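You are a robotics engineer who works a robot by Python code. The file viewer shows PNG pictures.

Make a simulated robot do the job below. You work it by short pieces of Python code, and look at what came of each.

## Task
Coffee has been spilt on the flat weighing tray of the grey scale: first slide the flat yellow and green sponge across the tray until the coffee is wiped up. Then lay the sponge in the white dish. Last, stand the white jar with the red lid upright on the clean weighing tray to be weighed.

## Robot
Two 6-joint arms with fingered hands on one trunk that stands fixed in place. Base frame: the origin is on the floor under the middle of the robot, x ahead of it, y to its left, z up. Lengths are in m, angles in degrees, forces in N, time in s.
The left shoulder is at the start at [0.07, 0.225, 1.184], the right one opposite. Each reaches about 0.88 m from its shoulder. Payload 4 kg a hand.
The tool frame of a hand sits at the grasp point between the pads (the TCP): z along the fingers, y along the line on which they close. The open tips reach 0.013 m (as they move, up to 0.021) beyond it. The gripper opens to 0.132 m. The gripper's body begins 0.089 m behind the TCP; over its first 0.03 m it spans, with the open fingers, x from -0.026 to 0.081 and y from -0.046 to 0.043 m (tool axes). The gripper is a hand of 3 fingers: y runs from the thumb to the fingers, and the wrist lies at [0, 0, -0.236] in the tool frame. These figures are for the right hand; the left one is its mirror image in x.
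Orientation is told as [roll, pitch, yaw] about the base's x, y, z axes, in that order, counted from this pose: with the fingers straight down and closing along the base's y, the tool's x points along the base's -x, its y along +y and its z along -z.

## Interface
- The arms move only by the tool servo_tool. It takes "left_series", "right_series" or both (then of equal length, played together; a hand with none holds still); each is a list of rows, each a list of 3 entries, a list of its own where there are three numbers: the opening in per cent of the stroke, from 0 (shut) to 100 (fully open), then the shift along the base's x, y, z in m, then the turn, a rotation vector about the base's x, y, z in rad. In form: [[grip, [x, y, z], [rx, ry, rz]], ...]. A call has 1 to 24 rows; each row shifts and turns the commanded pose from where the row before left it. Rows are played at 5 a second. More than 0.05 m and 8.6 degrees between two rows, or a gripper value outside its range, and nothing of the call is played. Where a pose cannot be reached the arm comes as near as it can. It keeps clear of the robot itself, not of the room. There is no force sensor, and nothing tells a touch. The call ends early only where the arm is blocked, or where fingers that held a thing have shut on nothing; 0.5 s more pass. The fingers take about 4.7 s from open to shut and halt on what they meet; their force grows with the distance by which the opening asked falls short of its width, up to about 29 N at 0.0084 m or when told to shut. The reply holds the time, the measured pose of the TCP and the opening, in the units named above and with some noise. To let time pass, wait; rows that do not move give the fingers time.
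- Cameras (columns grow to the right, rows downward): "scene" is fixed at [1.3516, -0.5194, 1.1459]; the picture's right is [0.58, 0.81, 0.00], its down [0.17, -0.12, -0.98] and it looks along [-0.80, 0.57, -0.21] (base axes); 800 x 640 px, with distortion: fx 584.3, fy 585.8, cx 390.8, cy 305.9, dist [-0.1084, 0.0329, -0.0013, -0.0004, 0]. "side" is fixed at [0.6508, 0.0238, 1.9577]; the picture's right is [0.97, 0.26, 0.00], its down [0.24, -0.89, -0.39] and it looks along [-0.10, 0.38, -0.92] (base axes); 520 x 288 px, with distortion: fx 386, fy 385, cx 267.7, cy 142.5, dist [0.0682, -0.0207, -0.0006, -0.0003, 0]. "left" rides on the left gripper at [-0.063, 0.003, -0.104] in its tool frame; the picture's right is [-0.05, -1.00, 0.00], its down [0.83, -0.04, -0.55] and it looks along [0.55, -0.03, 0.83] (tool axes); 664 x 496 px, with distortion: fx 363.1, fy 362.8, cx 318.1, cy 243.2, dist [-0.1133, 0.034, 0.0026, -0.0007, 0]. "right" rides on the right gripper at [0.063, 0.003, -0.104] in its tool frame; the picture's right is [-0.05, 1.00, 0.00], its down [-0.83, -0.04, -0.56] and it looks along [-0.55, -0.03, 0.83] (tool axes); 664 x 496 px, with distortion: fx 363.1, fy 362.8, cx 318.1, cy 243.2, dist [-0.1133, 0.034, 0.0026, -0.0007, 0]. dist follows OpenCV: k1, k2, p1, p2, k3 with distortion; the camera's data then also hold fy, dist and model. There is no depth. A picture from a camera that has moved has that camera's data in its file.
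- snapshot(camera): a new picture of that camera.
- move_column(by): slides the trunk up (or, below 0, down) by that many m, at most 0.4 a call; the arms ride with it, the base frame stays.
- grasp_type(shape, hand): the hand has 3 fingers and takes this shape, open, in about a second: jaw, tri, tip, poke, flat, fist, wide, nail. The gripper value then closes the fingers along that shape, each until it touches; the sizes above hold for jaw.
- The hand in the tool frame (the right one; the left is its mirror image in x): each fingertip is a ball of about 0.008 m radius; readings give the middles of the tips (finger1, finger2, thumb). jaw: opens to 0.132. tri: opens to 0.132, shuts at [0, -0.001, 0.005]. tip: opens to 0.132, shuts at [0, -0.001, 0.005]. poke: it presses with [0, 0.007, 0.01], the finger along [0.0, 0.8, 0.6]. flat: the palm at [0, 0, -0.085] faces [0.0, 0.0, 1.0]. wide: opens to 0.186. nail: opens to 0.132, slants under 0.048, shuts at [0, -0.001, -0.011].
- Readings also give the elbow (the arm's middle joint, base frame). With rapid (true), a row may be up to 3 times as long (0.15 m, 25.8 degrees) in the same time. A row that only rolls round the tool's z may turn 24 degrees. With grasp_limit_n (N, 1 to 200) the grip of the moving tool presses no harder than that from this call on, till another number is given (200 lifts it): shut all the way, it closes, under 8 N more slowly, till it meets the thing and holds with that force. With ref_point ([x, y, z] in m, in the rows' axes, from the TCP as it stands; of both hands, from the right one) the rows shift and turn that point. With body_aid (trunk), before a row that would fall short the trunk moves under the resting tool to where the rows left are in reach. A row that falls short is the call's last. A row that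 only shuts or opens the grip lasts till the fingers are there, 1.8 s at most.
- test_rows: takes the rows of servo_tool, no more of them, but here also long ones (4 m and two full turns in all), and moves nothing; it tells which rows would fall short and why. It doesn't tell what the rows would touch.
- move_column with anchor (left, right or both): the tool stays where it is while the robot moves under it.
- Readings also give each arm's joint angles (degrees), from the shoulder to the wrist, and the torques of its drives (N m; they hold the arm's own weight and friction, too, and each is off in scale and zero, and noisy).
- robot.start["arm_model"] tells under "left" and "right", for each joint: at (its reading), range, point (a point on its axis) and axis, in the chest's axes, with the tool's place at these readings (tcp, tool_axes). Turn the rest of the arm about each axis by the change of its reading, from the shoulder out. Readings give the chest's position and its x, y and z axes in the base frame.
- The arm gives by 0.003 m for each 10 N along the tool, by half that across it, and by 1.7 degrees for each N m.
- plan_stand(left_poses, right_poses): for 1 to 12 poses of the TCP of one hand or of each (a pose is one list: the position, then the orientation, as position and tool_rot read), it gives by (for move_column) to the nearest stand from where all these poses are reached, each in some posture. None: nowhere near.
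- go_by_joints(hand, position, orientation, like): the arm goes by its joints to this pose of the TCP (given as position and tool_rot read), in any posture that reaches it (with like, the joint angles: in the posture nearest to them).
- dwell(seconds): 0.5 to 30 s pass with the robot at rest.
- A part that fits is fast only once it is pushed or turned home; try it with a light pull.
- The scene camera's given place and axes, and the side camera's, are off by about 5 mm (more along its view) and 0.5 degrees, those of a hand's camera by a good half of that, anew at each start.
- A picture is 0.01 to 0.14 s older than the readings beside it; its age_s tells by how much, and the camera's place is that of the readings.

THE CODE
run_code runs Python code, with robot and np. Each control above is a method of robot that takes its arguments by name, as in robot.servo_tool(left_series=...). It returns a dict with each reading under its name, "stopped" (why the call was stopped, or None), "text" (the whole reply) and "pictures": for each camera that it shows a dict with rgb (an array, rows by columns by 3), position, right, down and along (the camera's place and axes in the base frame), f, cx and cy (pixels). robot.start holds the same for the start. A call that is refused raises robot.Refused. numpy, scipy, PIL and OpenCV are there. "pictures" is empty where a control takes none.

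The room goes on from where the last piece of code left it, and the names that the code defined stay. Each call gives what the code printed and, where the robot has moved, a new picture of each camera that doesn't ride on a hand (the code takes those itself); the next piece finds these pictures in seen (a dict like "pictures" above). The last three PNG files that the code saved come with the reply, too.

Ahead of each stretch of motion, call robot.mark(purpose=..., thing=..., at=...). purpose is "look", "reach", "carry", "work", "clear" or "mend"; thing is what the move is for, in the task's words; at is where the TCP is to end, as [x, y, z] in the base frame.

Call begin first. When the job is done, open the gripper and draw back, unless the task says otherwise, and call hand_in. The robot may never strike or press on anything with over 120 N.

Request:
begin()

```text
The code runs in /workdir/runs/start0.
t: 0.0
left_position: [0.4369, 0.4712, 0.994]
left_tool_rot: [0.7, 3.0, -0.4]
left_opening: 0.1318
left_shape: jaw
left_fingertips: [[-0.0113, 0.0741, 0.005], [0.0127, 0.0743, 0.0055], [0.0006, -0.0747, 0.0038]]
left_joint angles: [171.6, 66.5, 0.0, 105.7, 110.3, 77.7, -75.5]
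left_joint torques: [11.19, -13.37, -0.11, -2.48, -0.11, -0.07, 0.01]
left_elbow: [0.1171, 0.5204, 1.3064]
right_position: [0.6262, -0.4219, 0.9382]
right_tool_rot: [0.5, -0.3, 0.7]
right_opening: 0.1321
right_shape: jaw
right_fingertips: [[0.0121, 0.0745, 0.0057], [-0.0121, 0.0742, 0.0049], [0.0005, -0.0744, 0.0035]]
right_joint angles: [125.7, 24.6, 0.0, 66.3, -15.8, -56.7, -102.5]
right_joint torques: [16.95, -3.94, 0.24, -4.1, -0.06, -0.02, -0.03]
right_elbow: [0.3278, -0.3611, 1.3304]
trunk travel left (down, up): [-0.717, 0.123]
chest position: [0.0228, -0.0, 1.1842]
chest axes: [[0.9998, 0.0, -0.0191], [0.0, 1.0, 0.0], [0.0191, 0.0, 0.9998]]
at 0 s; pictures: scene, side
```

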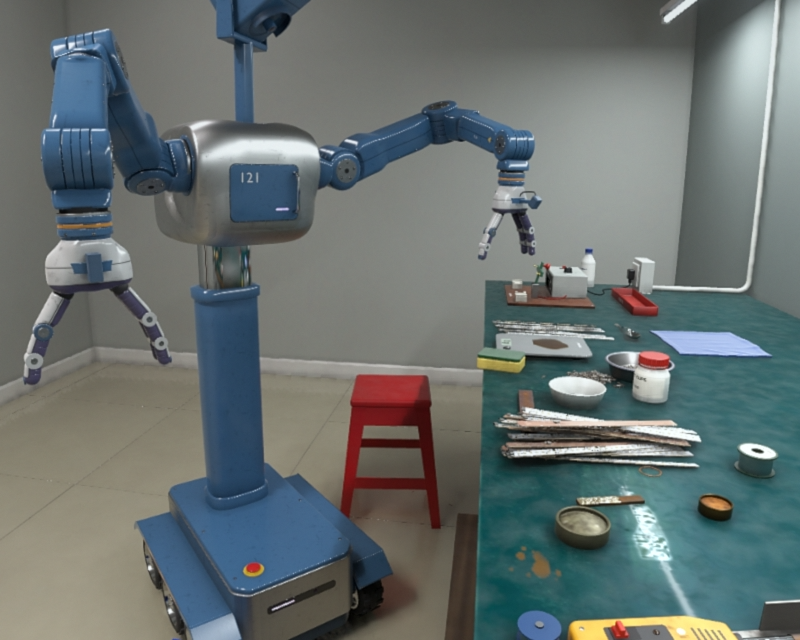

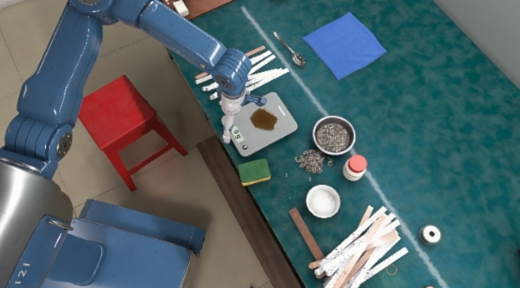

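```python
import cv2, json
from PIL import Image
print(robot.start.keys())
for k,v in robot.start.items():
    if k not in('pictures','text'): print(k, v)
P=robot.start['pictures']
for k,v in P.items():
    print(k,{a:b for a,b in v.items() if a!='rgb'})
def crop(rgb,box,s,name):
    im=Image.fromarray(rgb).crop(box); im=im.resize((int(im.width*s),int(im.height*s)),Image.BICUBIC); im.save(name)
crop(P['scene']['rgb'],(460,290,720,440),5,'a.png')
crop(P['side']['rgb'],(190,70,400,240),6,'b.png')
L=robot.snapshot(camera='left')
print({a:b for a,b in L['pictures']['left'].items() if a!='rgb'})
Image.fromarray(L['pictures']['left']['rgb']).save('c.png')
```

```text
dict_keys(['stopped', 'text', 't', 'left_position', 'left_tool_rot', 'left_opening', 'left_shape', 'left_fingertips', 'left_joint angles', 'left_joint torques', 'left_elbow', 'right_position', 'right_tool_rot', 'right_opening', 'right_shape', 'right_fingertips', 'right_joint angles', 'right_joint torques', 'right_elbow', 'trunk travel left (down, up)', 'chest position', 'chest axes', 'pictures', 'arm_model'])
stopped None
t 0.0
left_position [0.4369, 0.4712, 0.994]
left_tool_rot [0.7, 3.0, -0.4]
left_opening 0.1318
left_shape jaw
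left_fingertips [[-0.0113, 0.0741, 0.005], [0.0127, 0.0743, 0.0055], [0.0006, -0.0747, 0.0038]]
left_joint angles [171.6, 66.5, 0.0, 105.7, 110.3, 77.7, -75.5]
left_joint torques [11.19, -13.37, -0.11, -2.48, -0.11, -0.07, 0.01]
left_elbow [0.1171, 0.5204, 1.3064]
right_position [0.6262, -0.4219, 0.9382]
right_tool_rot [0.5, -0.3, 0.7]
right_opening 0.1321
right_shape jaw
right_fingertips [[0.0121, 0.0745, 0.0057], [-0.0121, 0.0742, 0.0049], [0.0005, -0.0744, 0.0035]]
right_joint angles [125.7, 24.6, 0.0, 66.3, -15.8, -56.7, -102.5]
right_joint torques [16.95, -3.94, 0.24, -4.1, -0.06, -0.02, -0.03]
right_elbow [0.3278, -0.3611, 1.3304]
trunk travel left (down, up) [-0.717, 0.123]
chest position [0.0228, -0.0, 1.1842]
chest axes [[0.9998, 0.0, -0.0191], [0.0, 1.0, 0.0], [0.0191, 0.0, 0.9998]]
arm_model {'left': {'at': [171.61, 66.52, 0.0, 105.71, 110.28, 77.7, -75.48], 'range': [[-66.0, 170.0], [-23.0, 147.0], [0.0, 0.0], [2.0, 144.0], [-164.0, 164.0], [-115.0, 115.0], [-172.0, 172.0]], 'point': [[0.0474, 0.155, 0.0014], [0.0474, 0.225, 0.0014], [0.0523, 0.3137, 0.0396], [0.0934, 0.5208, 0.125], [0.1986, 0.5221, 0.1121], [0.4017, 0.4684, 0.0626], [0.401, 0.4692, 0.0076]], 'axis': [[0.0, -1.0, 0.0], [-0.9919, 0.0, 0.127], [0.0, 0.0, 0.0], [-0.1165, 0.3985, -0.9097], [-0.9411, 0.2484, 0.2293], [0.2573, 0.9663, 0.0093], [0.0138, -0.0133, 0.9998]], 'slides': [False, False, False, False, False, False, False], 'tcp': [0.3985, 0.4716, -0.1737], 'tool_axes': [[-0.9999, 0.0066, 0.0138], [0.0068, 0.9999, 0.0132], [-0.0138, 0.0133, -0.9998]]}, 'right': {'at': [125.67, 24.55, 0.0, 66.34, -15.77, -56.75, -102.52], 'range': [[-66.0, 170.0], [-23.0, 147.0], [0.0, 0.0], [2.0, 144.0], [-164.0, 164.0], [-115.0, 115.0], [-172.0, 172.0]], 'point': [[0.0474, -0.155, 0.0013], [0.0474, -0.225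, 0.0013], [0.1179, -0.2653, 0.054], [0.3004, -0.3591, 0.1529], [0.3986, -0.3874, 0.1252], [0.58, -0.4234, 0.014], [0.5823, -0.423, -0.041]], 'axis': [[0.0, -1.0, 0.0], [0.5985, 0.0, -0.8011], [0.0, 0.0, 0.0], [0.3329, 0.9096, 0.2487], [0.8407, -0.1667, -0.5153], [-0.2043, -0.9788, -0.0165], [0.0415, 0.0082, -0.9991]], 'slides': [False, False, False, False, False, False, False], 'tcp': [0.5898, -0.4215, -0.2222], 'tool_axes': [[-0.9991, -0.0123, -0.0416], [-0.0126, 0.9999, 0.0077], [0.0415, 0.0082, -0.9991]]}}
scene {'position': array([ 1.3516, -0.5194,  1.1459]), 'right': array([0.5811, 0.8139, 0.    ]), 'down': array([ 0.1678, -0.1198, -0.9785]), 'along': array([-0.7964,  0.5686, -0.2062]), 'f': 584.3, 'cx': 390.8, 'cy': 305.9, 'fy': 585.8, 'dist': array([-0.1084,  0.0329, -0.0013, -0.0004,  0.    ]), 'model': 'radial', 'age_s': 0.035}
right {'position': array([ 0.5639, -0.4184,  1.0434]), 'right': array([0.0399, 0.9992, 0.0086]), 'down': array([ 0.8297, -0.038 ,  0.5568]), 'along': array([ 0.5567, -0.0151, -0.8305]), 'f': 363.1, 'cx': 318.1, 'cy': 243.2, 'fy': 362.8, 'dist': array([-0.1133,  0.034 ,  0.0026, -0.0007,  0.    ]), 'model': 'radial', 'age_s': 0.047}
left {'position': array([0.5051, 0.4733, 1.0949]), 'right': array([ 0.0453, -0.9989, -0.0149]), 'down': array([-0.8009, -0.0453,  0.597 ]), 'along': array([-0.597 , -0.015 , -0.8021]), 'f': 363.1, 'cx': 318.1, 'cy': 243.2, 'fy': 362.8, 'dist': array([-0.1133,  0.034 ,  0.0026, -0.0007,  0.    ]), 'model': 'radial', 'age_s': 0.019}
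side {'position': array([0.6508, 0.0238, 1.9577]), 'right': array([0.9655, 0.2603, 0.    ]), 'down': array([ 0.2398, -0.8898, -0.3883]), 'along': array([-0.1011,  0.375 , -0.9215]), 'f': 386.0, 'cx': 267.7, 'cy': 142.5, 'fy': 385.0, 'dist': array([ 0.0682, -0.0207, -0.0006, -0.0003,  0.    ]), 'model': 'radial', 'age_s': 0.03}
{'position': array([0.5051, 0.4733, 1.0949]), 'right': array([ 0.0453, -0.9989, -0.0149]), 'down': array([-0.8009, -0.0453,  0.597 ]), 'along': array([-0.597 , -0.015 , -0.8021]), 'f': 363.1, 'cx': 318.1, 'cy': 243.2, 'fy': 362.8, 'dist': array([-0.1133,  0.034 ,  0.0026, -0.0007,  0.    ]), 'model': 'radial', 'age_s': 0.019}
at 0 s; pictures: a.png, b.png, c.png
```

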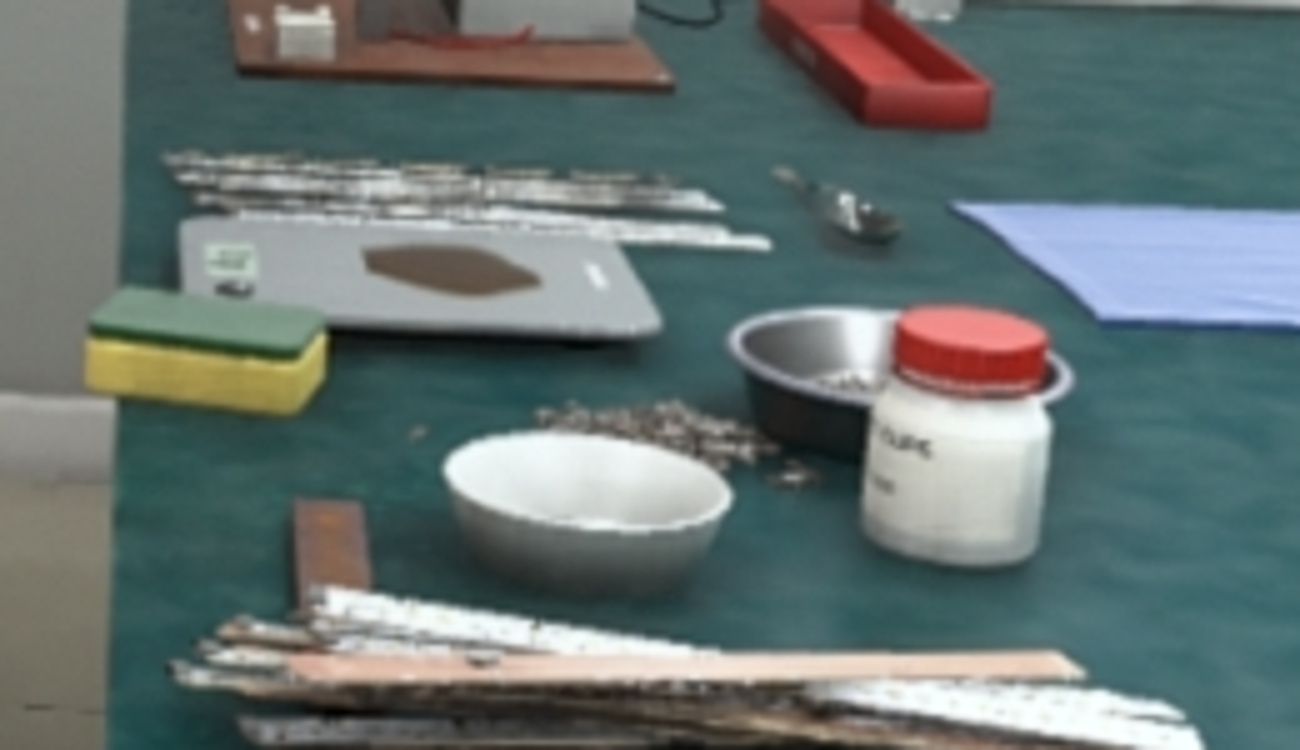

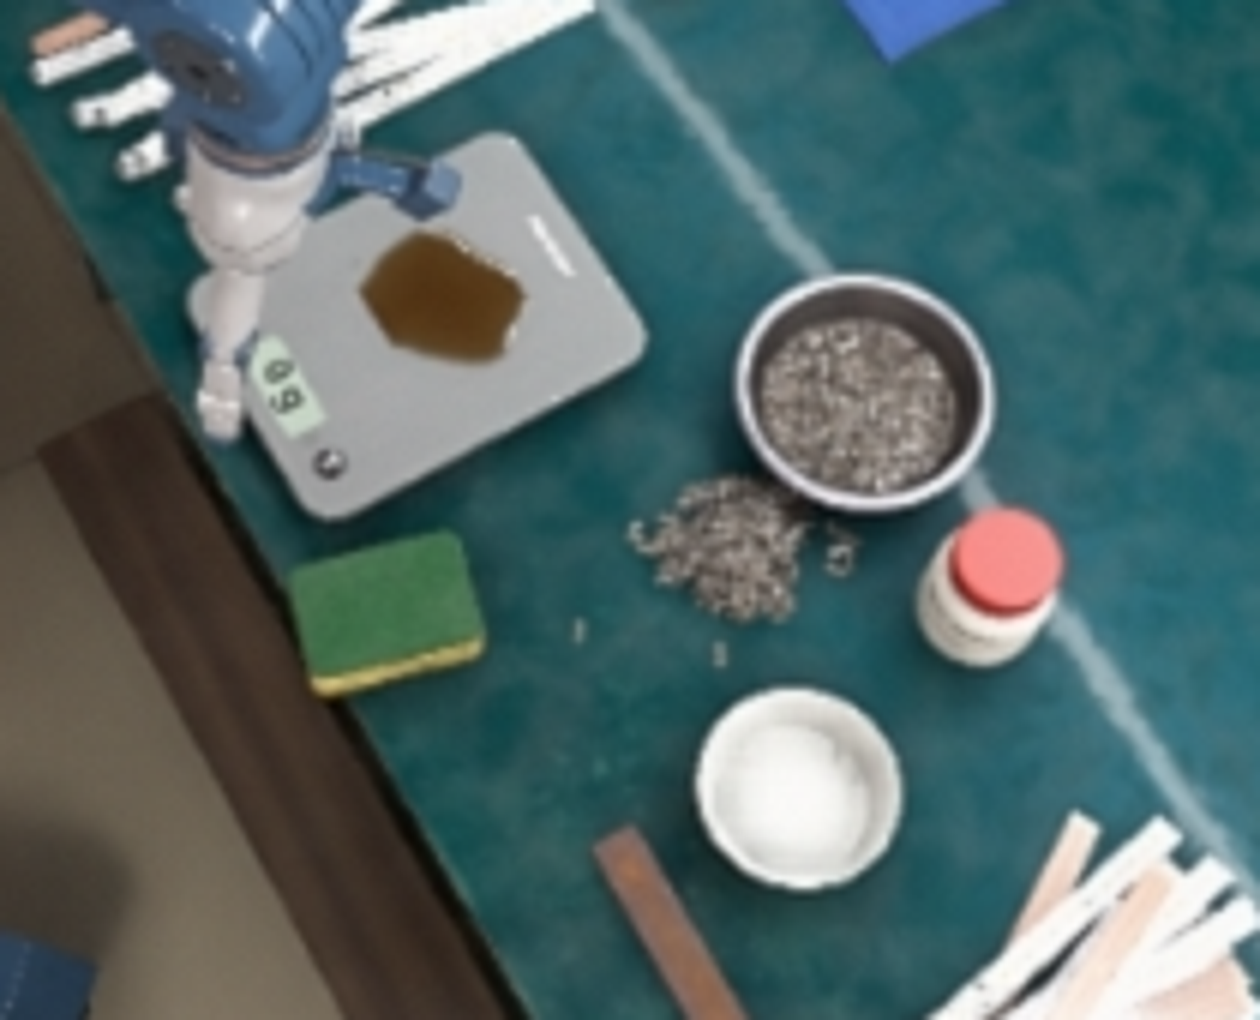

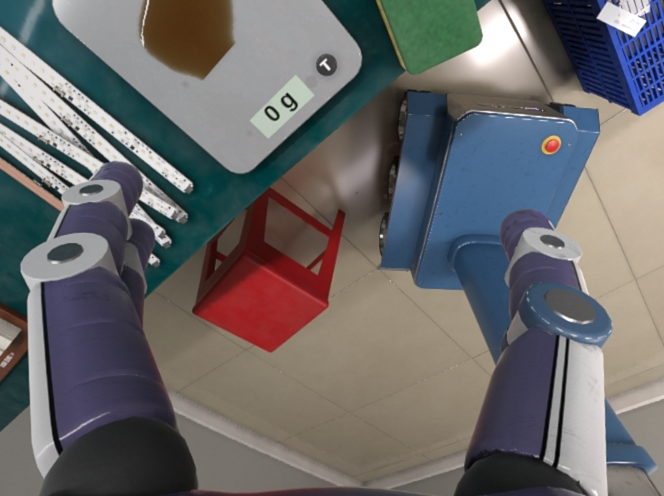

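```python
from scipy.spatial.transform import Rotation as R
from scipy.optimize import least_squares
def K(c): return np.array([[c['f'],0,c['cx']],[0,c.get('fy',c['f']),c['cy']],[0,0,1.]])
def ray(c,uv):
    p=cv2.undistortPointsIter(np.array([[uv]],float),K(c),np.array(c['dist'],float),None,None,(3,100,1e-9))[0,0]
    d=p[0]*np.array(c['right'])+p[1]*np.array(c['down'])+np.array(c['along'])
    return np.array(c['position']),d/np.linalg.norm(d)
def proj(c,X):
    X=np.atleast_2d(X)-c['position']
    Y=np.stack([X@c['right'],X@c['down'],X@c['along']],1)
    return cv2.projectPoints(Y,np.zeros(3),np.zeros(3),K(c),np.array(c['dist'],float))[0][:,0]
def onz(c,uv,z):
    o,d=ray(c,uv); return o+d*(z-o[2])/d[2]
def tri(*obs):
    A=np.zeros((3,3));b=np.zeros(3);rs=[ray(c,uv) for c,uv in obs]
    for o,d in rs:
        M=np.eye(3)-np.outer(d,d);A+=M;b+=M@o
    X=np.linalg.solve(A,b)
    return X,[float(np.linalg.norm(np.cross(X-o,d))) for o,d in rs]
np.set_printoptions(precision=4,suppress=True)
S0,D0,L0=P['scene'],P['side'],L['pictures']['left']
a=lambda u,v:(460+(u+.5)/5-.5,290+(v+.5)/5-.5)
b=lambda u,v:(190+(u+.5)/6-.5,70+(v+.5)/6-.5)
pts={'sp_nl':((90,327),(312,678)),'sp_nr':((297,353),(484,634)),'sp_fr':((326,312),(457,530)),'sp_fl':((125,289),(288,572)),
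'lid':((971,330),(1008,555)),'dish':((588,481),(799,787)),'bowl':((900,360),(864,391)),'coffee':((450,269),(443,298)),'T':((234,288),(329,463)),'logo':((597,274),(551,245)),'disp':((230,261),(285,386)),
'scale_nr':((660,322),(647,345)),'cloth':((950,203),None)}
for k,(p,q) in pts.items():
    if q: print(k,*tri((S0,a(*p)),(D0,b(*q))))
print('T',tri((S0,a(234,288)),(D0,b(329,463)),(L0,(326,64.5))))
print('T',tri((S0,a(234,288)),(L0,(326,64.5))))
print('T',tri((D0,b(329,463)),(L0,(326,64.5))))
print('disp',tri((S0,a(230,261)),(D0,b(285,386)),(L0,(282,106))))
print('cloth',tri((S0,a(950,203)),(D0,(304,37.5))))
print('cloth',tri((S0,a(1100,320)),(D0,b(891,62))))
print('strip',tri((S0,a(296,502)),(D0,b(593,848))),tri((S0,a(361,502)),(D0,b(633,824))))
```

```text
sp_nl [0.4748 0.3441 0.7814] [0.004717137748581589, 0.004717137748581532]
sp_nr [0.5549 0.3902 0.7815] [0.006234922914893531, 0.006234922914893539]
sp_fr [0.5253 0.4423 0.7836] [0.006901620059232499, 0.006901620059232723]
sp_fl [0.4448 0.3962 0.7829] [0.0059112503956344365, 0.0059112503956343645]
lid [0.8061 0.4843 0.8359] [0.006937684591206232, 0.006937684591206314]
dish [0.733  0.3523 0.7836] [0.006013114963756449, 0.006013114963756473]
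bowl [0.7212 0.5809 0.7847] [0.005990165803906575, 0.005990165803906554]
coffee [0.4794 0.5824 0.7699] [0.006216492056937029, 0.006216492056937003]
T [0.446  0.4668 0.772 ] [0.0060847235033287955, 0.006084723503328728]
logo [0.5302 0.6305 0.771 ] [0.0066657898257794675, 0.006665789825779315]
disp [0.4082 0.5052 0.7705] [0.006926085824935875, 0.006926085824935942]
scale_nr [0.599  0.5835 0.7716] [0.005646508461515097, 0.005646508461515014]
T (array([0.4473, 0.4675, 0.7716]), [0.007473046525359013, 0.004761312396088134, 0.002935430667211516])
T (array([0.4457, 0.4657, 0.7704]), [0.005104898098993752, 0.005104898098993865])
T (array([0.4511, 0.4691, 0.778 ]), [8.254994084054672e-05, 8.254994084056497e-05])
disp (array([0.41  , 0.5051, 0.7704]), [0.008175520942225805, 0.005851241814051438, 0.0030196791069466294])
cloth (array([0.531 , 0.9556, 0.759 ]), [0.011312199768550475, 0.011312199768550952])
cloth (array([0.6938, 0.8106, 0.7555]), [0.008248468581575878, 0.008248468581576232])
strip (array([0.6384, 0.2992, 0.7592]), [0.0058741269825258674, 0.0058741269825259325]) (array([0.6555, 0.3168, 0.7604]), [0.005804201954792363, 0.005804201954792502])
at 0 s; pictures: none, as the robot has not moved
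```

```python
R0=np.diag([-1.,1,-1])
def rotm(rpy): return R.from_euler('xyz',rpy,degrees=True).as_matrix()@R0
def rpy_of(M): return R.from_matrix(M@R0.T).as_euler('xyz',degrees=True)
def tips(r,h): return np.array(r[h+'_position'])+np.array(r[h+'_fingertips'])@rotm(r[h+'_tool_rot']).T
st=robot.start
for h in('left','right'):
    print(h,tips(st,h),proj(S0,tips(st,h)),proj(D0,tips(st,h)))
print(proj(L0,tips(st,'left')))
def avg(cam,n=6):
    ps=[robot.snapshot(camera=cam)['pictures'][cam] for i in range(n)]
    c=dict(ps[-1]); c['rgb']=np.mean([p['rgb'] for p in ps],0).round().astype(np.uint8)
    for k in('position','right','down','along'): c[k]=np.mean([p[k] for p in ps],0)
    return c
def view(c,box,s,name=None,pts=None,grid=10):
    x0,y0,x1,y1=box
    im=cv2.resize(np.ascontiguousarray(c['rgb'][y0:y1,x0:x1]),None,fx=s,fy=s,interpolation=cv2.INTER_CUBIC)
    f=lambda u,v:(int(round((u-x0+.5)*s-.5)),int(round((v-y0+.5)*s-.5)))
    if grid:
        for u in range(-(-x0//grid)*grid,x1,grid):
            cv2.line(im,(f(u,0)[0],0),(f(u,0)[0],8),(255,255,0),1); cv2.putText(im,str(u),(f(u,0)[0]-12,20),0,0.38,(255,255,0),1)
        for v in range(-(-y0//grid)*grid,y1,grid):
            cv2.line(im,(0,f(0,v)[1]),(8,f(0,v)[1]),(255,255,0),1); cv2.putText(im,str(v),(10,f(0,v)[1]+4),0,0.38,(255,255,0),1)
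    if pts is not None:
        for u,v in proj(c,np.array(pts)): cv2.drawMarker(im,f(u,v),(255,0,255),0,9,1)
    if name: Image.fromarray(im).save(name)
    return im
S1=avg('scene');D1=avg('side');L1=avg('left');R1=avg('right')
tl,tr=tips(st,'left'),tips(st,'right')
i1=view(S1,(470,220,550,270),8,pts=tl); i2=view(S1,(10,345,90,395),8,pts=tr); i3=view(S1,(120,325,200,375),8,pts=tr); i4=view(D1,(200,105,280,155),8,pts=tl)
Image.fromarray(np.vstack([np.hstack([i1,i4]),np.hstack([i2,i3])])).save('a.png')
view(L1,(40,0,600,280),2.5,'b.png',pts=tl,grid=20)
Image.fromarray(R1['rgb']).save('c.png')
```

```text
left [[0.4485 0.5453 0.9893]
 [0.4245 0.5457 0.9901]
 [0.4355 0.3966 0.9893]] [[536.8236 251.9146]
 [529.1363 250.6003]
 [487.5447 255.7103]] [[246.9152  95.0142]
 [238.9105  92.863 ]
 [227.08   139.8348]]
right [[ 0.6132 -0.3475  0.9331]
 [ 0.6374 -0.3475  0.934 ]
 [ 0.6266 -0.4963  0.934 ]] [[163.1081 356.0867]
 [168.1133 360.0604]
 [ 34.5775 379.1041]] [[201.5569 498.7271]
 [212.9219 503.0093]
 [181.6165 603.6045]]
[[101.9042 181.5323]
 [118.7159 240.0215]
 [524.2737 233.    ]]
at 0 s; pictures: a.png, b.png, c.png
```

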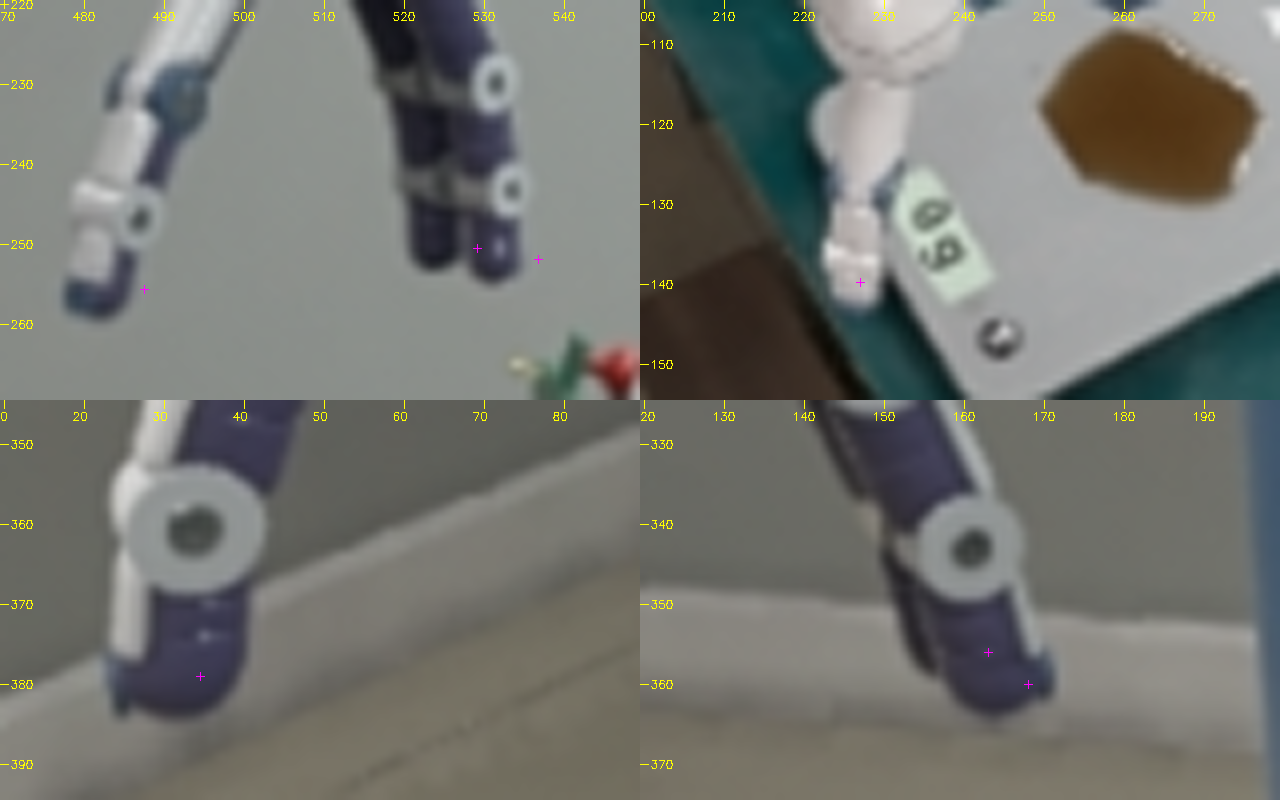

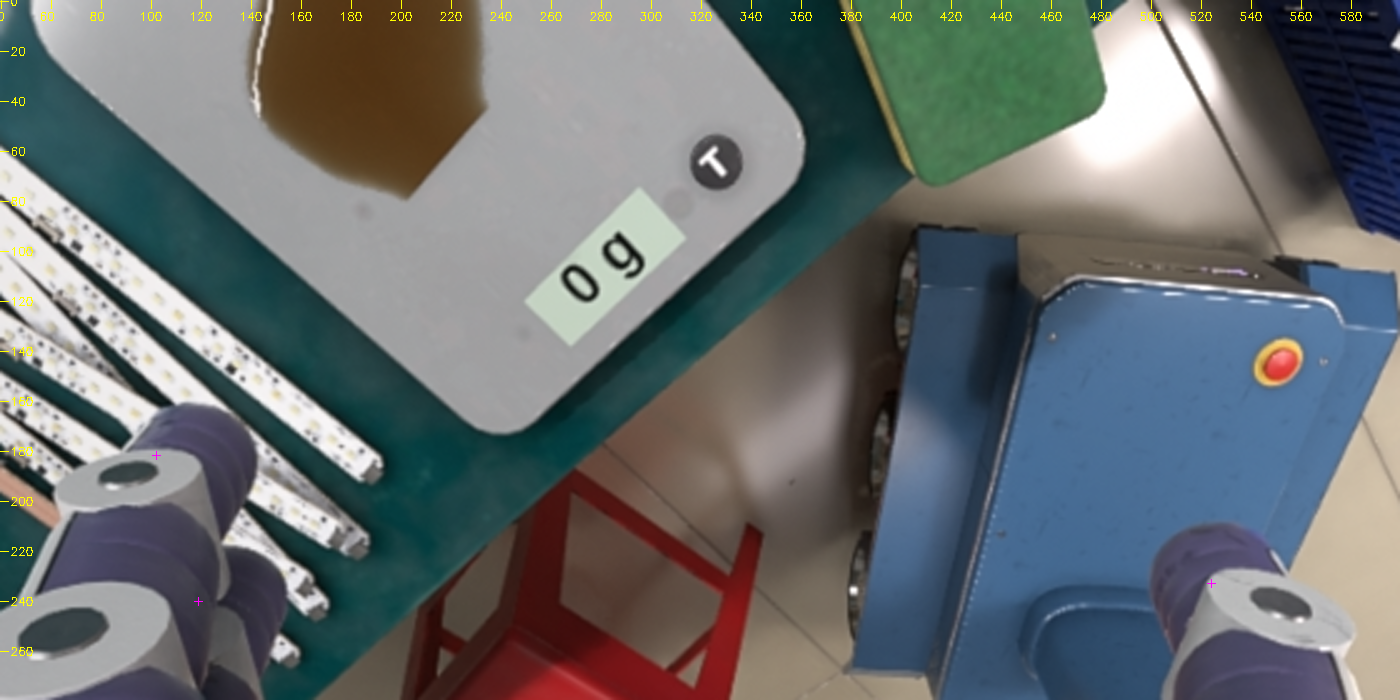

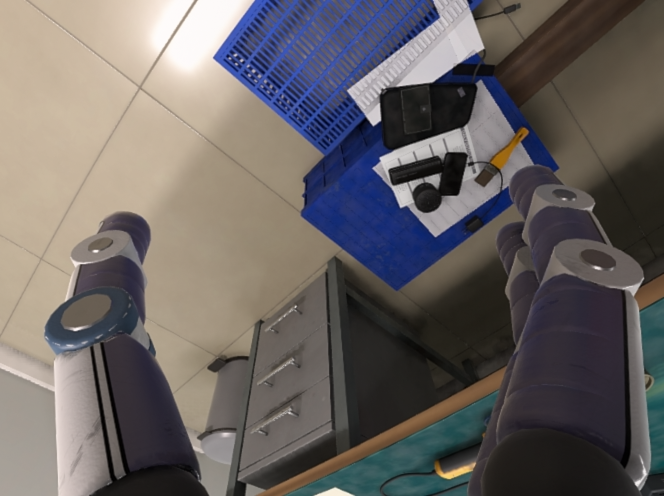

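```python
view(S1,(470,315,610,385),10,'a.png')
view(S1,(540,340,690,420),9,'b.png')
view(D1,(215,85,375,225),8,'c.png')
```

```text
at 0 s; pictures: a.png, b.png, c.png
```

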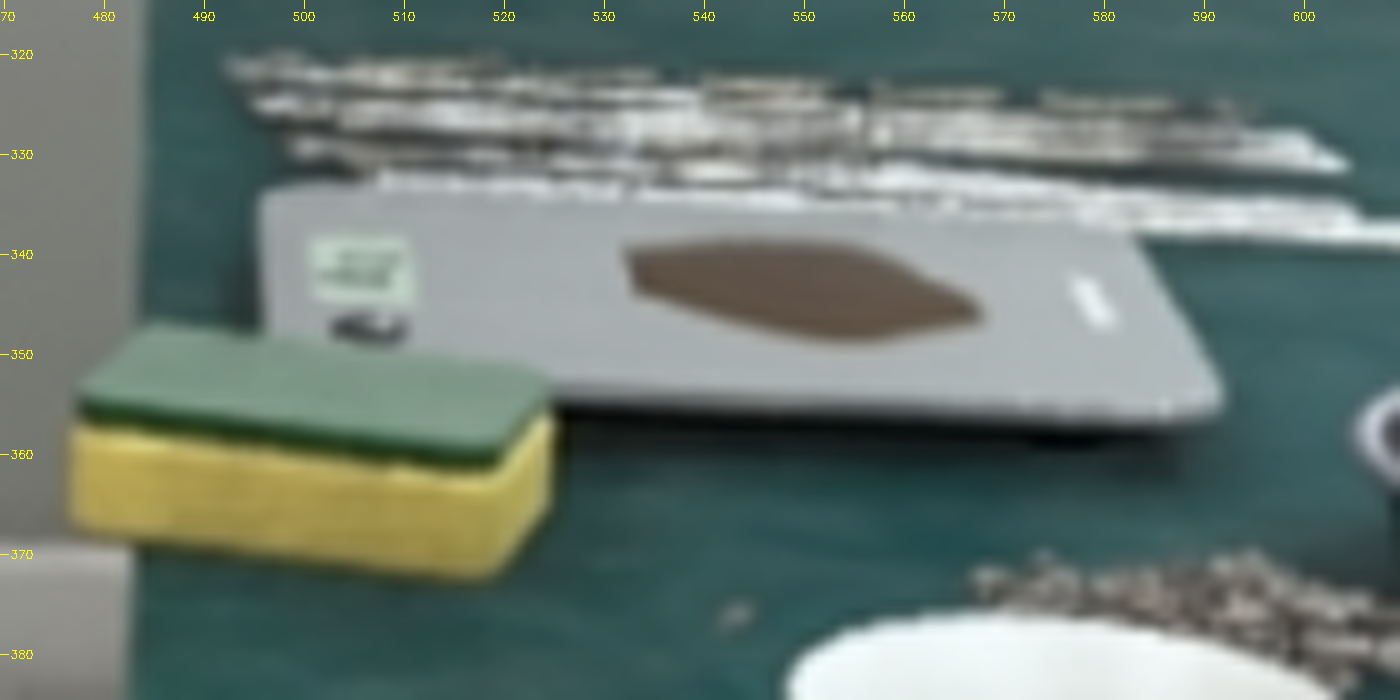

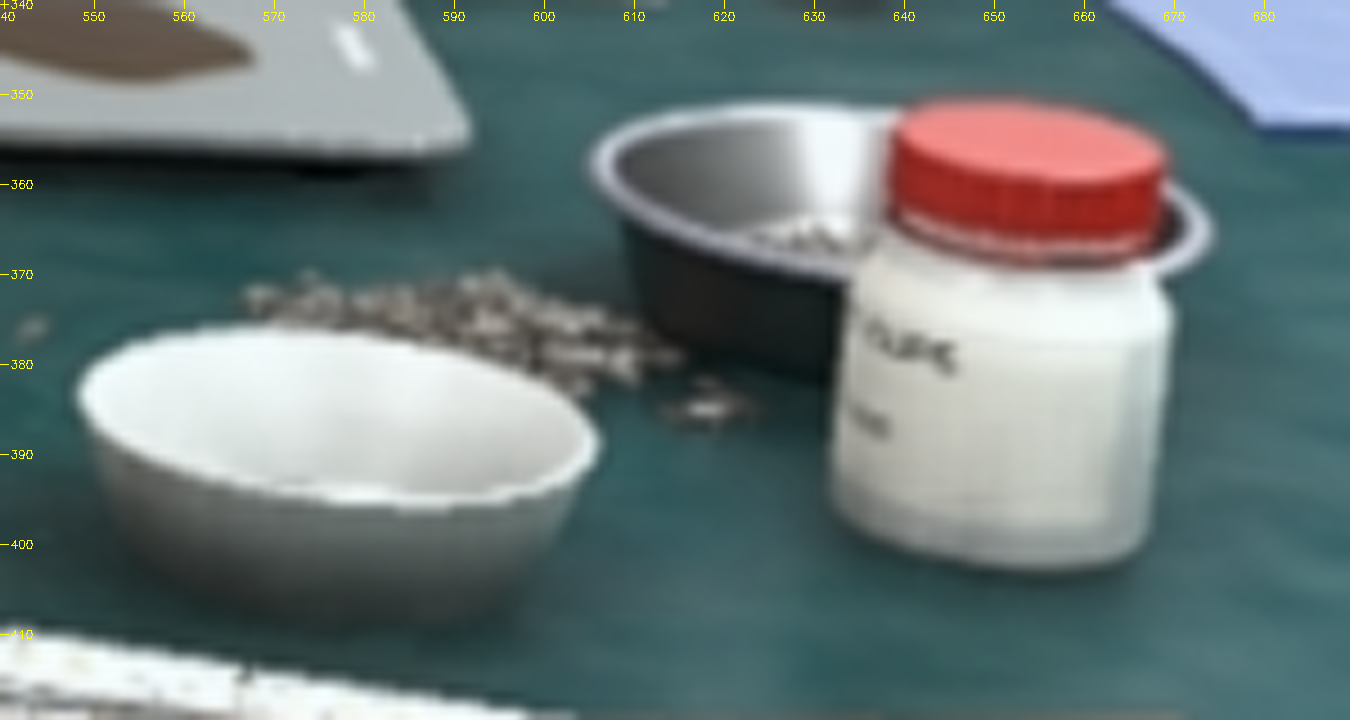

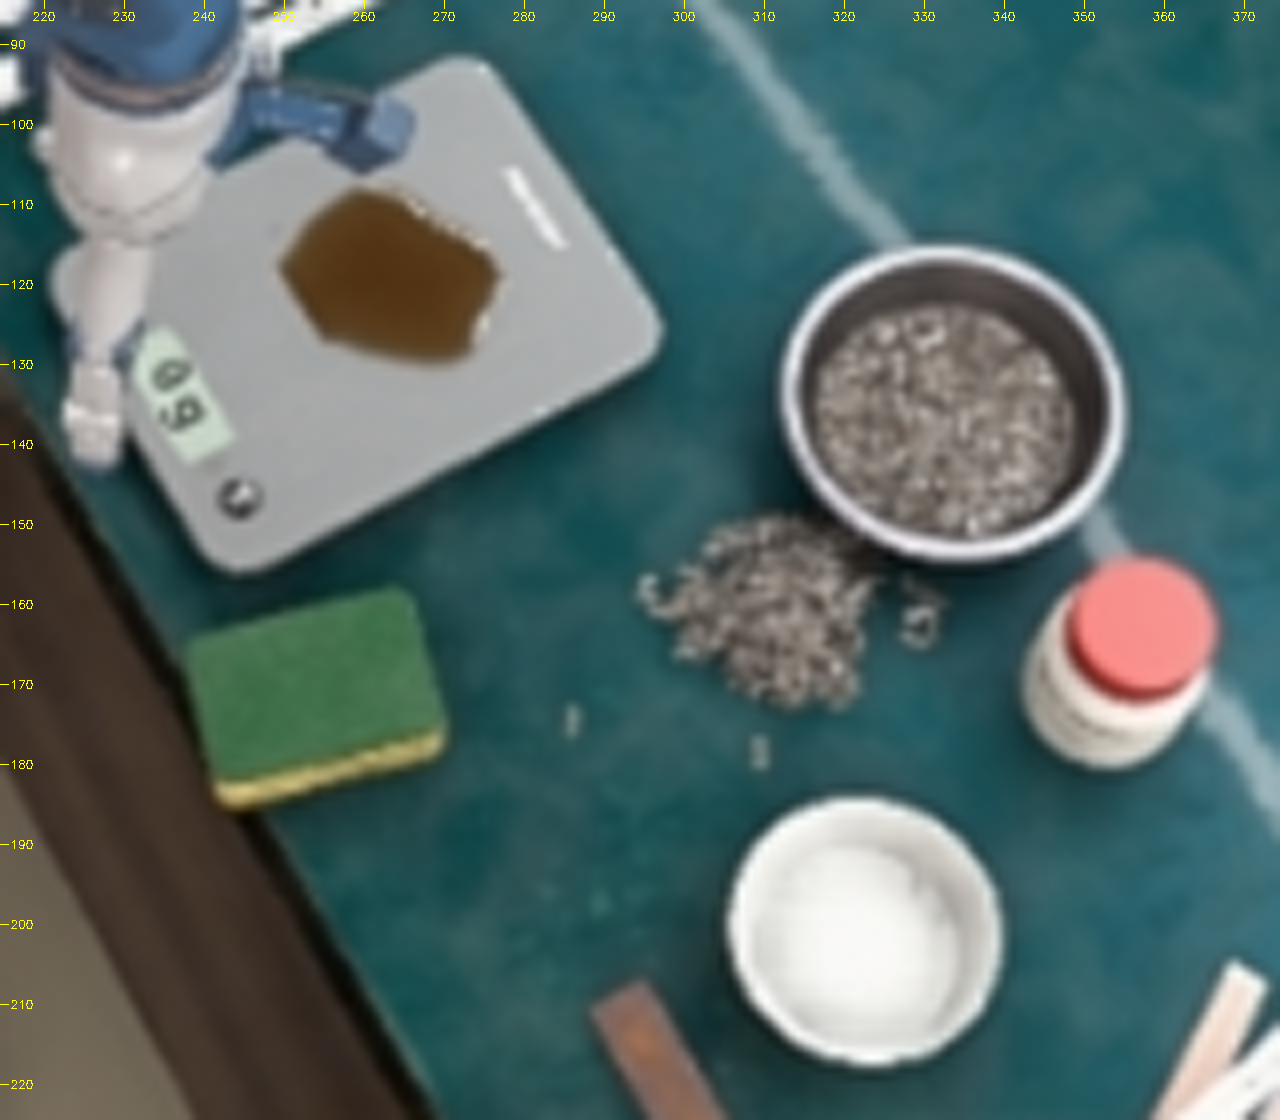

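```python
def adj(c,p):
    c=dict(c); M=R.from_rotvec(p[3:]).as_matrix()
    B=np.stack([c['right'],c['down'],c['along']],1)
    c['position']=c['position']+B@p[:3]
    B=B@M
    c['right'],c['down'],c['along']=B.T
    return c
A=lambda u,v:(470+(u+.5)/10-.5,315+(v+.5)/10-.5)
B_=lambda u,v:(540+(u+.5)/9-.5,340+(v+.5)/9-.5)
C=lambda u,v:(215+(u+.5)/8-.5,85+(v+.5)/8-.5)
E=lambda u,v:(40+(u+.5)/2.5-.5,(v+.5)/2.5-.5)
cams={'S':(S1,0),'D':(D1,1),'L1':(L1,2)}
obs={'T':{'S':A(369,329),'D':C(240,498),'L1':E(716,162)},
'd1':{'S':A(416,305),'D':C(236,440),'L1':E(640,187)},
'd2':{'S':A(313,301),'D':C(190,465),'L1':E(687,238)},
'd3':{'S':A(309,236),'L1':E(571,347)},
'd4':{'S':A(408,238),'D':C(165,324),'L1':E(524,301)},
'c1':{'S':A(622,248),'D':C(277,266),'L1':E(408,200)},
'c2':{'S':A(634,294),'D':C(322,340),'L1':E(488,107)},
'logo':{'S':A(1092,303),'D':C(536,208)},
'lid':{'S':B_(1030,140),'D':C(1146,623)},
'dish':{'S':B_(339,417),'D':C(865,931)},
'bowl':{'S':B_(901,196),'D':C(953,403)},
'clip':{'S':A(735,615),'D':C(572,721)},
'estop':{'S':(253.5,568),'L1':E(1280,363)},
}
known=[('S',tl[0],(531.3,251.3)),('S',tl[1],(523.7,250)),('S',tl[2],(482.2,255.8)),('S',tr[2],(32.3,377.3)),('S',tr[1],(163.8,357.8)),('D',tl[2],(226.3,139.8))]
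def BA(cams,obs,known,same=()):
    names=list(obs)
    X0=np.array([tri(*[(cams[k][0],uv) for k,uv in obs[n].items()])[0] for n in names])
    sig=np.array([[.004,.004,.007]+[.007]*3]*2+[[.002,.002,.003]+[.004]*3])
    def f(x):
        p=x[:18].reshape(3,6);X=x[18:].reshape(-1,3);cs={k:adj(c,p[i]) for k,(c,i) in cams.items()}
        r=[(p/sig).ravel()]
        for n,Xi in zip(names,X):
            for k,uv in obs[n].items(): r.append((proj(cs[k],Xi)[0]-uv)/(0.4 if k in 'SD' else 0.8))
        for k,Xi,uv in known: r.append((proj(cs[k],Xi)[0]-uv)/0.7)
        for g in same:
            z=np.array([X[names.index(n),2] for n in g]); r.append((z-z.mean())/0.0005)
        return np.concatenate(r)
    s=least_squares(f,np.r_[np.zeros(18),X0.ravel()],x_scale=0.01)
    cov=np.linalg.inv(s.jac.T@s.jac); sd=np.sqrt(np.diag(cov))
    print('cost',s.cost,len(s.fun)); print(s.x[:18].reshape(3,6))
    for i,n in enumerate(names): print(n,s.x[18+3*i:21+3*i],sd[18+3*i:21+3*i])
    return s.x[:18].reshape(3,6),dict(zip(names,s.x[18:].reshape(-1,3)))
cp,XX=BA(cams,obs,known,[('T','d1','d2','d3','d4','c1','c2','logo')])
Sa,Da,La=adj(S1,cp[0]),adj(D1,cp[1]),adj(L1,cp[2])
for k,(p,q) in pts.items():
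    if q: print(k,*tri((Sa,a(*p)),(Da,b(*q))))
def ortho(c,z,box,res=0.0005,name=None,pts=None):
    x0,x1,y0,y1=box
    xs=np.arange(x0,x1,res);ys=np.arange(y1,y0,-res)
    G=np.stack(list(np.meshgrid(xs,ys))+[np.full((len(ys),len(xs)),z)],-1).reshape(-1,3)
    uv=proj(c,G).reshape(len(ys),len(xs),2).astype(np.float32)
    im=cv2.remap(c['rgb'],uv[...,0],uv[...,1],cv2.INTER_CUBIC)
    f=lambda x,y:(int(round((x-x0)/res)),int(round((y1-y)/res)))
    g=0.05 if x1-x0>0.35 else 0.02
    for x in np.arange(np.ceil(x0/g)*g,x1,g):
        cv2.putText(im,'%.2f'%x,(f(x,0)[0]-15,12),0,0.4,(255,255,0),1)
        for y in np.arange(np.ceil(y0/g)*g,y1,g): cv2.drawMarker(im,f(x,y),(255,255,0),0,5,1)
    for y in np.arange(np.ceil(y0/g)*g,y1,g): cv2.putText(im,'%.2f'%y,(0,f(0,y)[1]+4),0,0.4,(255,255,0),1)
    if pts is not None:
        for p in pts: cv2.drawMarker(im,f(p[0],p[1]),(255,0,255),0,9,1)
    if name: Image.fromarray(im).save(name)
    return im
ortho(Da,XX['T'][2],(0.3,0.9,0.25,0.75),name='a.png')
ortho(La,XX['T'][2],(0.3,0.9,0.25,0.75),name='b.png');
```

```text
cost 9.779220821766437 102
[[ 0.0029 -0.0003 -0.0076 -0.002   0.0058 -0.0019]
 [ 0.0006 -0.0008  0.0016 -0.0023  0.0003  0.0019]
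 [-0.0018 -0.0005 -0.004   0.0002 -0.0018  0.0006]]
T [0.4515 0.4711 0.7682] [0.0016 0.0016 0.0013]
d1 [0.4423 0.4967 0.7681] [0.0016 0.0017 0.0013]
d2 [0.4257 0.4798 0.7681] [0.0016 0.0017 0.0013]
d3 [0.3831 0.5222 0.7681] [0.0018 0.0018 0.0013]
d4 [0.3999 0.5393 0.7682] [0.0017 0.0018 0.0013]
c1 [0.4358 0.5782 0.7681] [0.0016 0.0019 0.0013]
c2 [0.4661 0.548  0.7681] [0.0016 0.0018 0.0013]
logo [0.5369 0.6335 0.768 ] [0.0018 0.0024 0.0013]
lid [0.8133 0.4855 0.835 ] [0.0017 0.0026 0.0018]
dish [0.7389 0.3548 0.7811] [0.0018 0.0022 0.0016]
bowl [0.7287 0.5833 0.7832] [0.0018 0.0027 0.0019]
clip [0.6076 0.4175 0.7517] [0.0018 0.0021 0.0016]
estop [ 0.2258 -0.0944  0.274 ] [0.0041 0.0021 0.0039]
sp_nl [0.4795 0.3478 0.7788] [0.001092716703803186, 0.0010927167038031203]
sp_nr [0.5601 0.3937 0.7789] [0.00025492210222244046, 0.0002549221022224502]
sp_fr [0.5306 0.446  0.781 ] [0.0007945274893099444, 0.0007945274893097921]
sp_fl [0.4497 0.4001 0.7804] [3.0734223001970874e-05, 3.07342230021741e-05]
lid [0.8126 0.4872 0.8336] [0.0006239950486095993, 0.0006239950486093818]
dish [0.7386 0.3553 0.7811] [2.667189842730167e-05, 2.667189842711793e-05]
bowl [0.7279 0.5842 0.7822] [0.0006159459426534939, 0.0006159459426530157]
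coffee [0.4854 0.5864 0.7672] [0.00028536695810285736, 0.00028536695810301235]
T [0.4514 0.4708 0.7693] [8.174782261872318e-05, 8.174782261875526e-05]
logo [0.5365 0.6345 0.7683] [1.4852700482243659e-05, 1.4852700482240208e-05]
disp [0.4136 0.5093 0.7678] [0.0006670978365303906, 0.0006670978365301703]
scale_nr [0.6053 0.5872 0.769 ] [0.0009175832147501329, 0.0009175832147498667]
at 0 s; pictures: a.png, b.png
```

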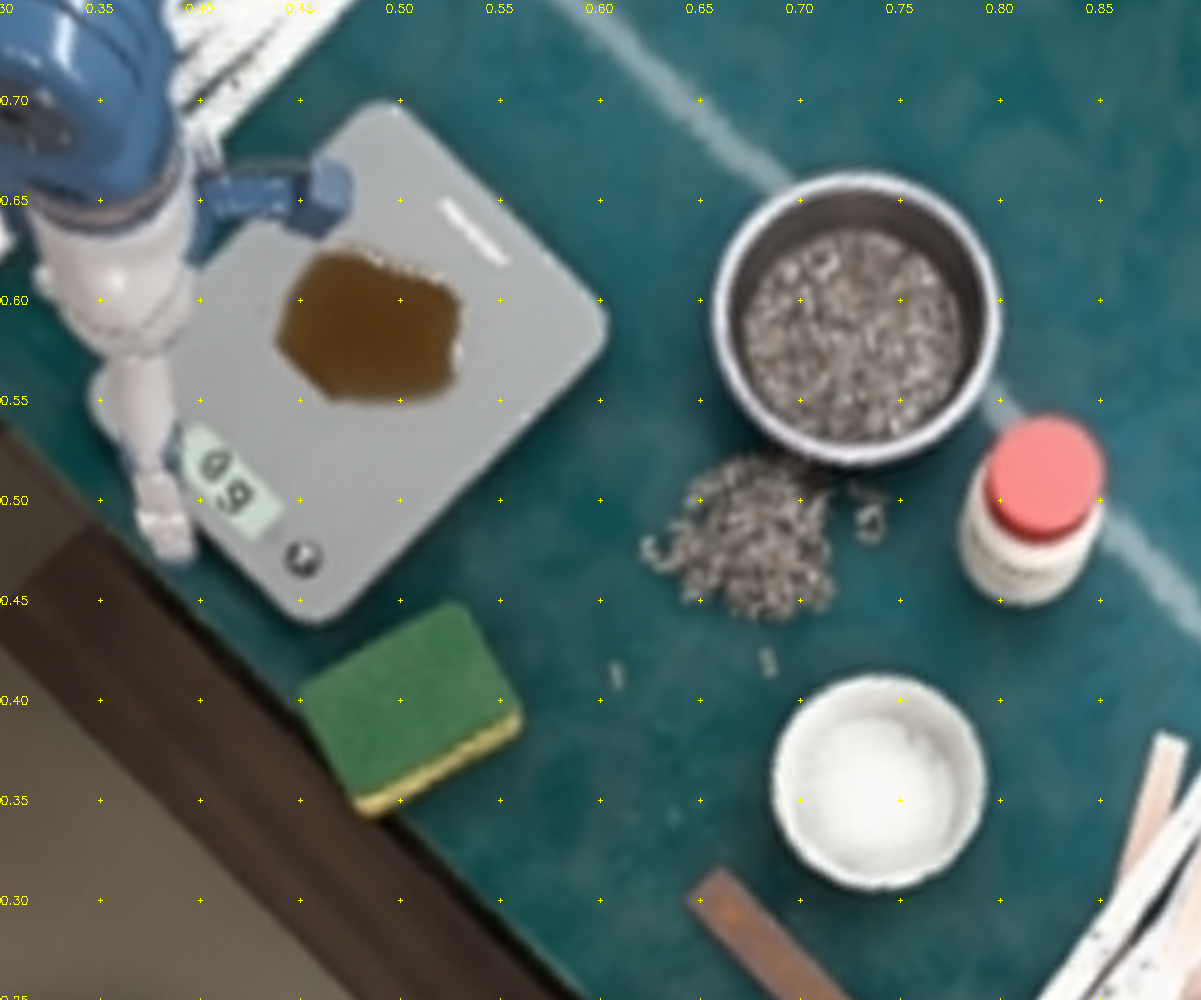

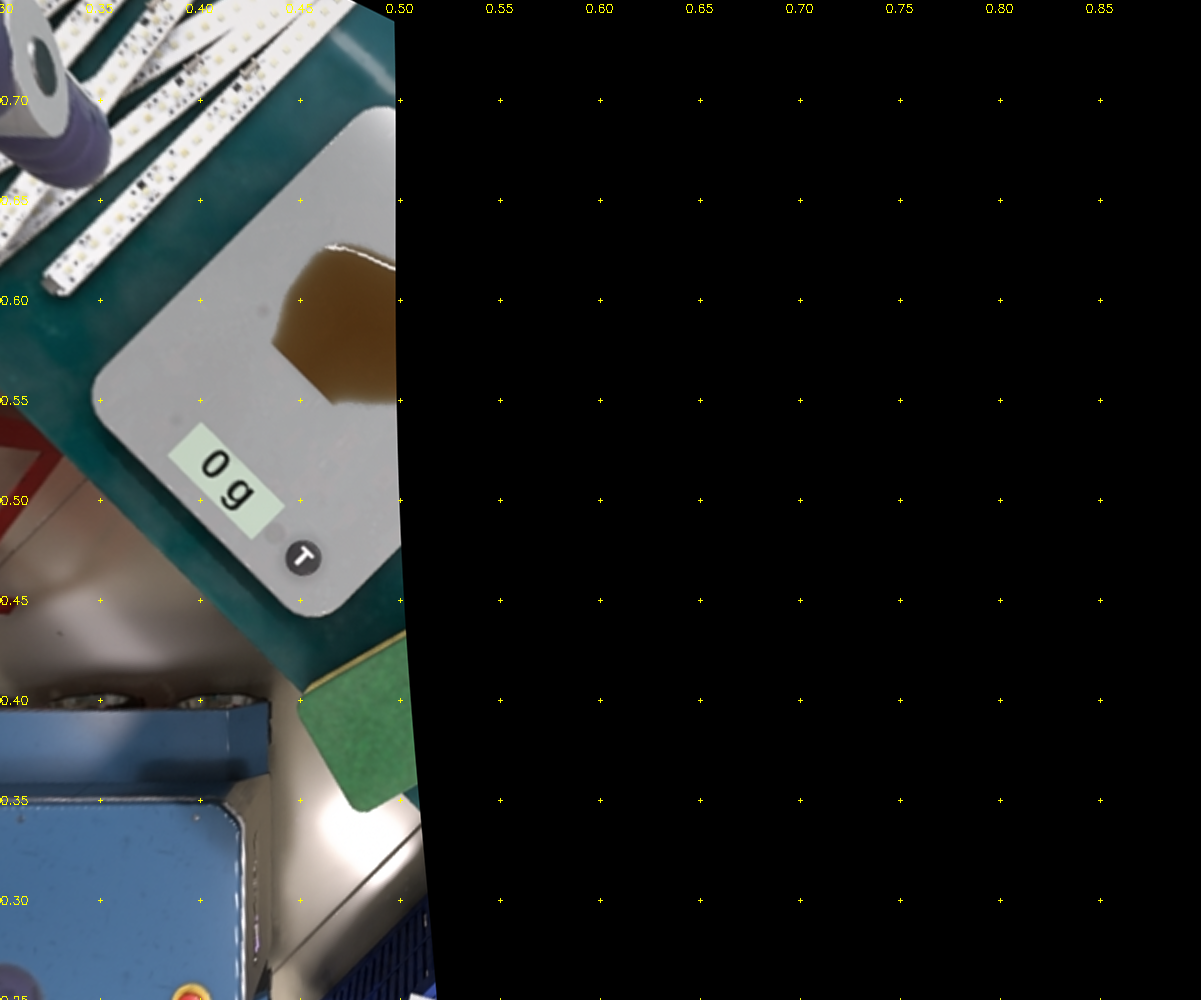

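```python
SC=np.array([0.475,0.570]);U=np.array([1,1])/2**.5;V=np.array([-1,1])/2**.5
def sc(u,v,z): return np.r_[SC+u*U+v*V,z]
poses={'sp':[0.505,0.397,0.777,0,0,30],'w1':[*sc(0.02,-0.07,0.795),0,0,45],'w2':[*sc(0.035,0.07,0.795),0,0,45],
'd0':[0.739,0.355,0.81,0,0,10],'d15':[0.745,0.355,0.80,0,-15,10],'d25':[0.745,0.355,0.80,0,-25,10],'d25u':[0.745,0.355,0.86,0,-25,10],
'j45':[0.813,0.486,0.80,0,-45,15],'j55':[0.813,0.486,0.80,0,-55,15],'j65':[0.813,0.486,0.80,0,-65,15],'p55':[0.485,0.585,0.818,0,-55,35]}
for k,p in poses.items():
    try: print(k,robot.plan_stand(left_poses=[[float(x) for x in p]])['text'])
    except Exception as e: print(k,e)
for ks in (['sp','w1','w2','d25','d25u'],['sp','w1','w2','d25','d25u','j55','p55']):
    print(ks,robot.plan_stand(left_poses=[[float(x) for x in poses[k]] for k in ks])['text'])
print(robot.snapshot(camera='left').keys())
```

```text
sp by: 0.0
w1 by: -0.1
w2 by: -0.1
d0 by: None
d15 by: None
d25 by: -0.1
d25u by: -0.1
j45 by: None
j55 by: -0.2
j65 by: -0.3
p55 by: 0.0
['sp', 'w1', 'w2', 'd25', 'd25u'] by: -0.1
['sp', 'w1', 'w2', 'd25', 'd25u', 'j55', 'p55'] by: None
dict_keys(['stopped', 'text', 'taken', 'pictures'])
at 0 s; pictures: scene, side
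```

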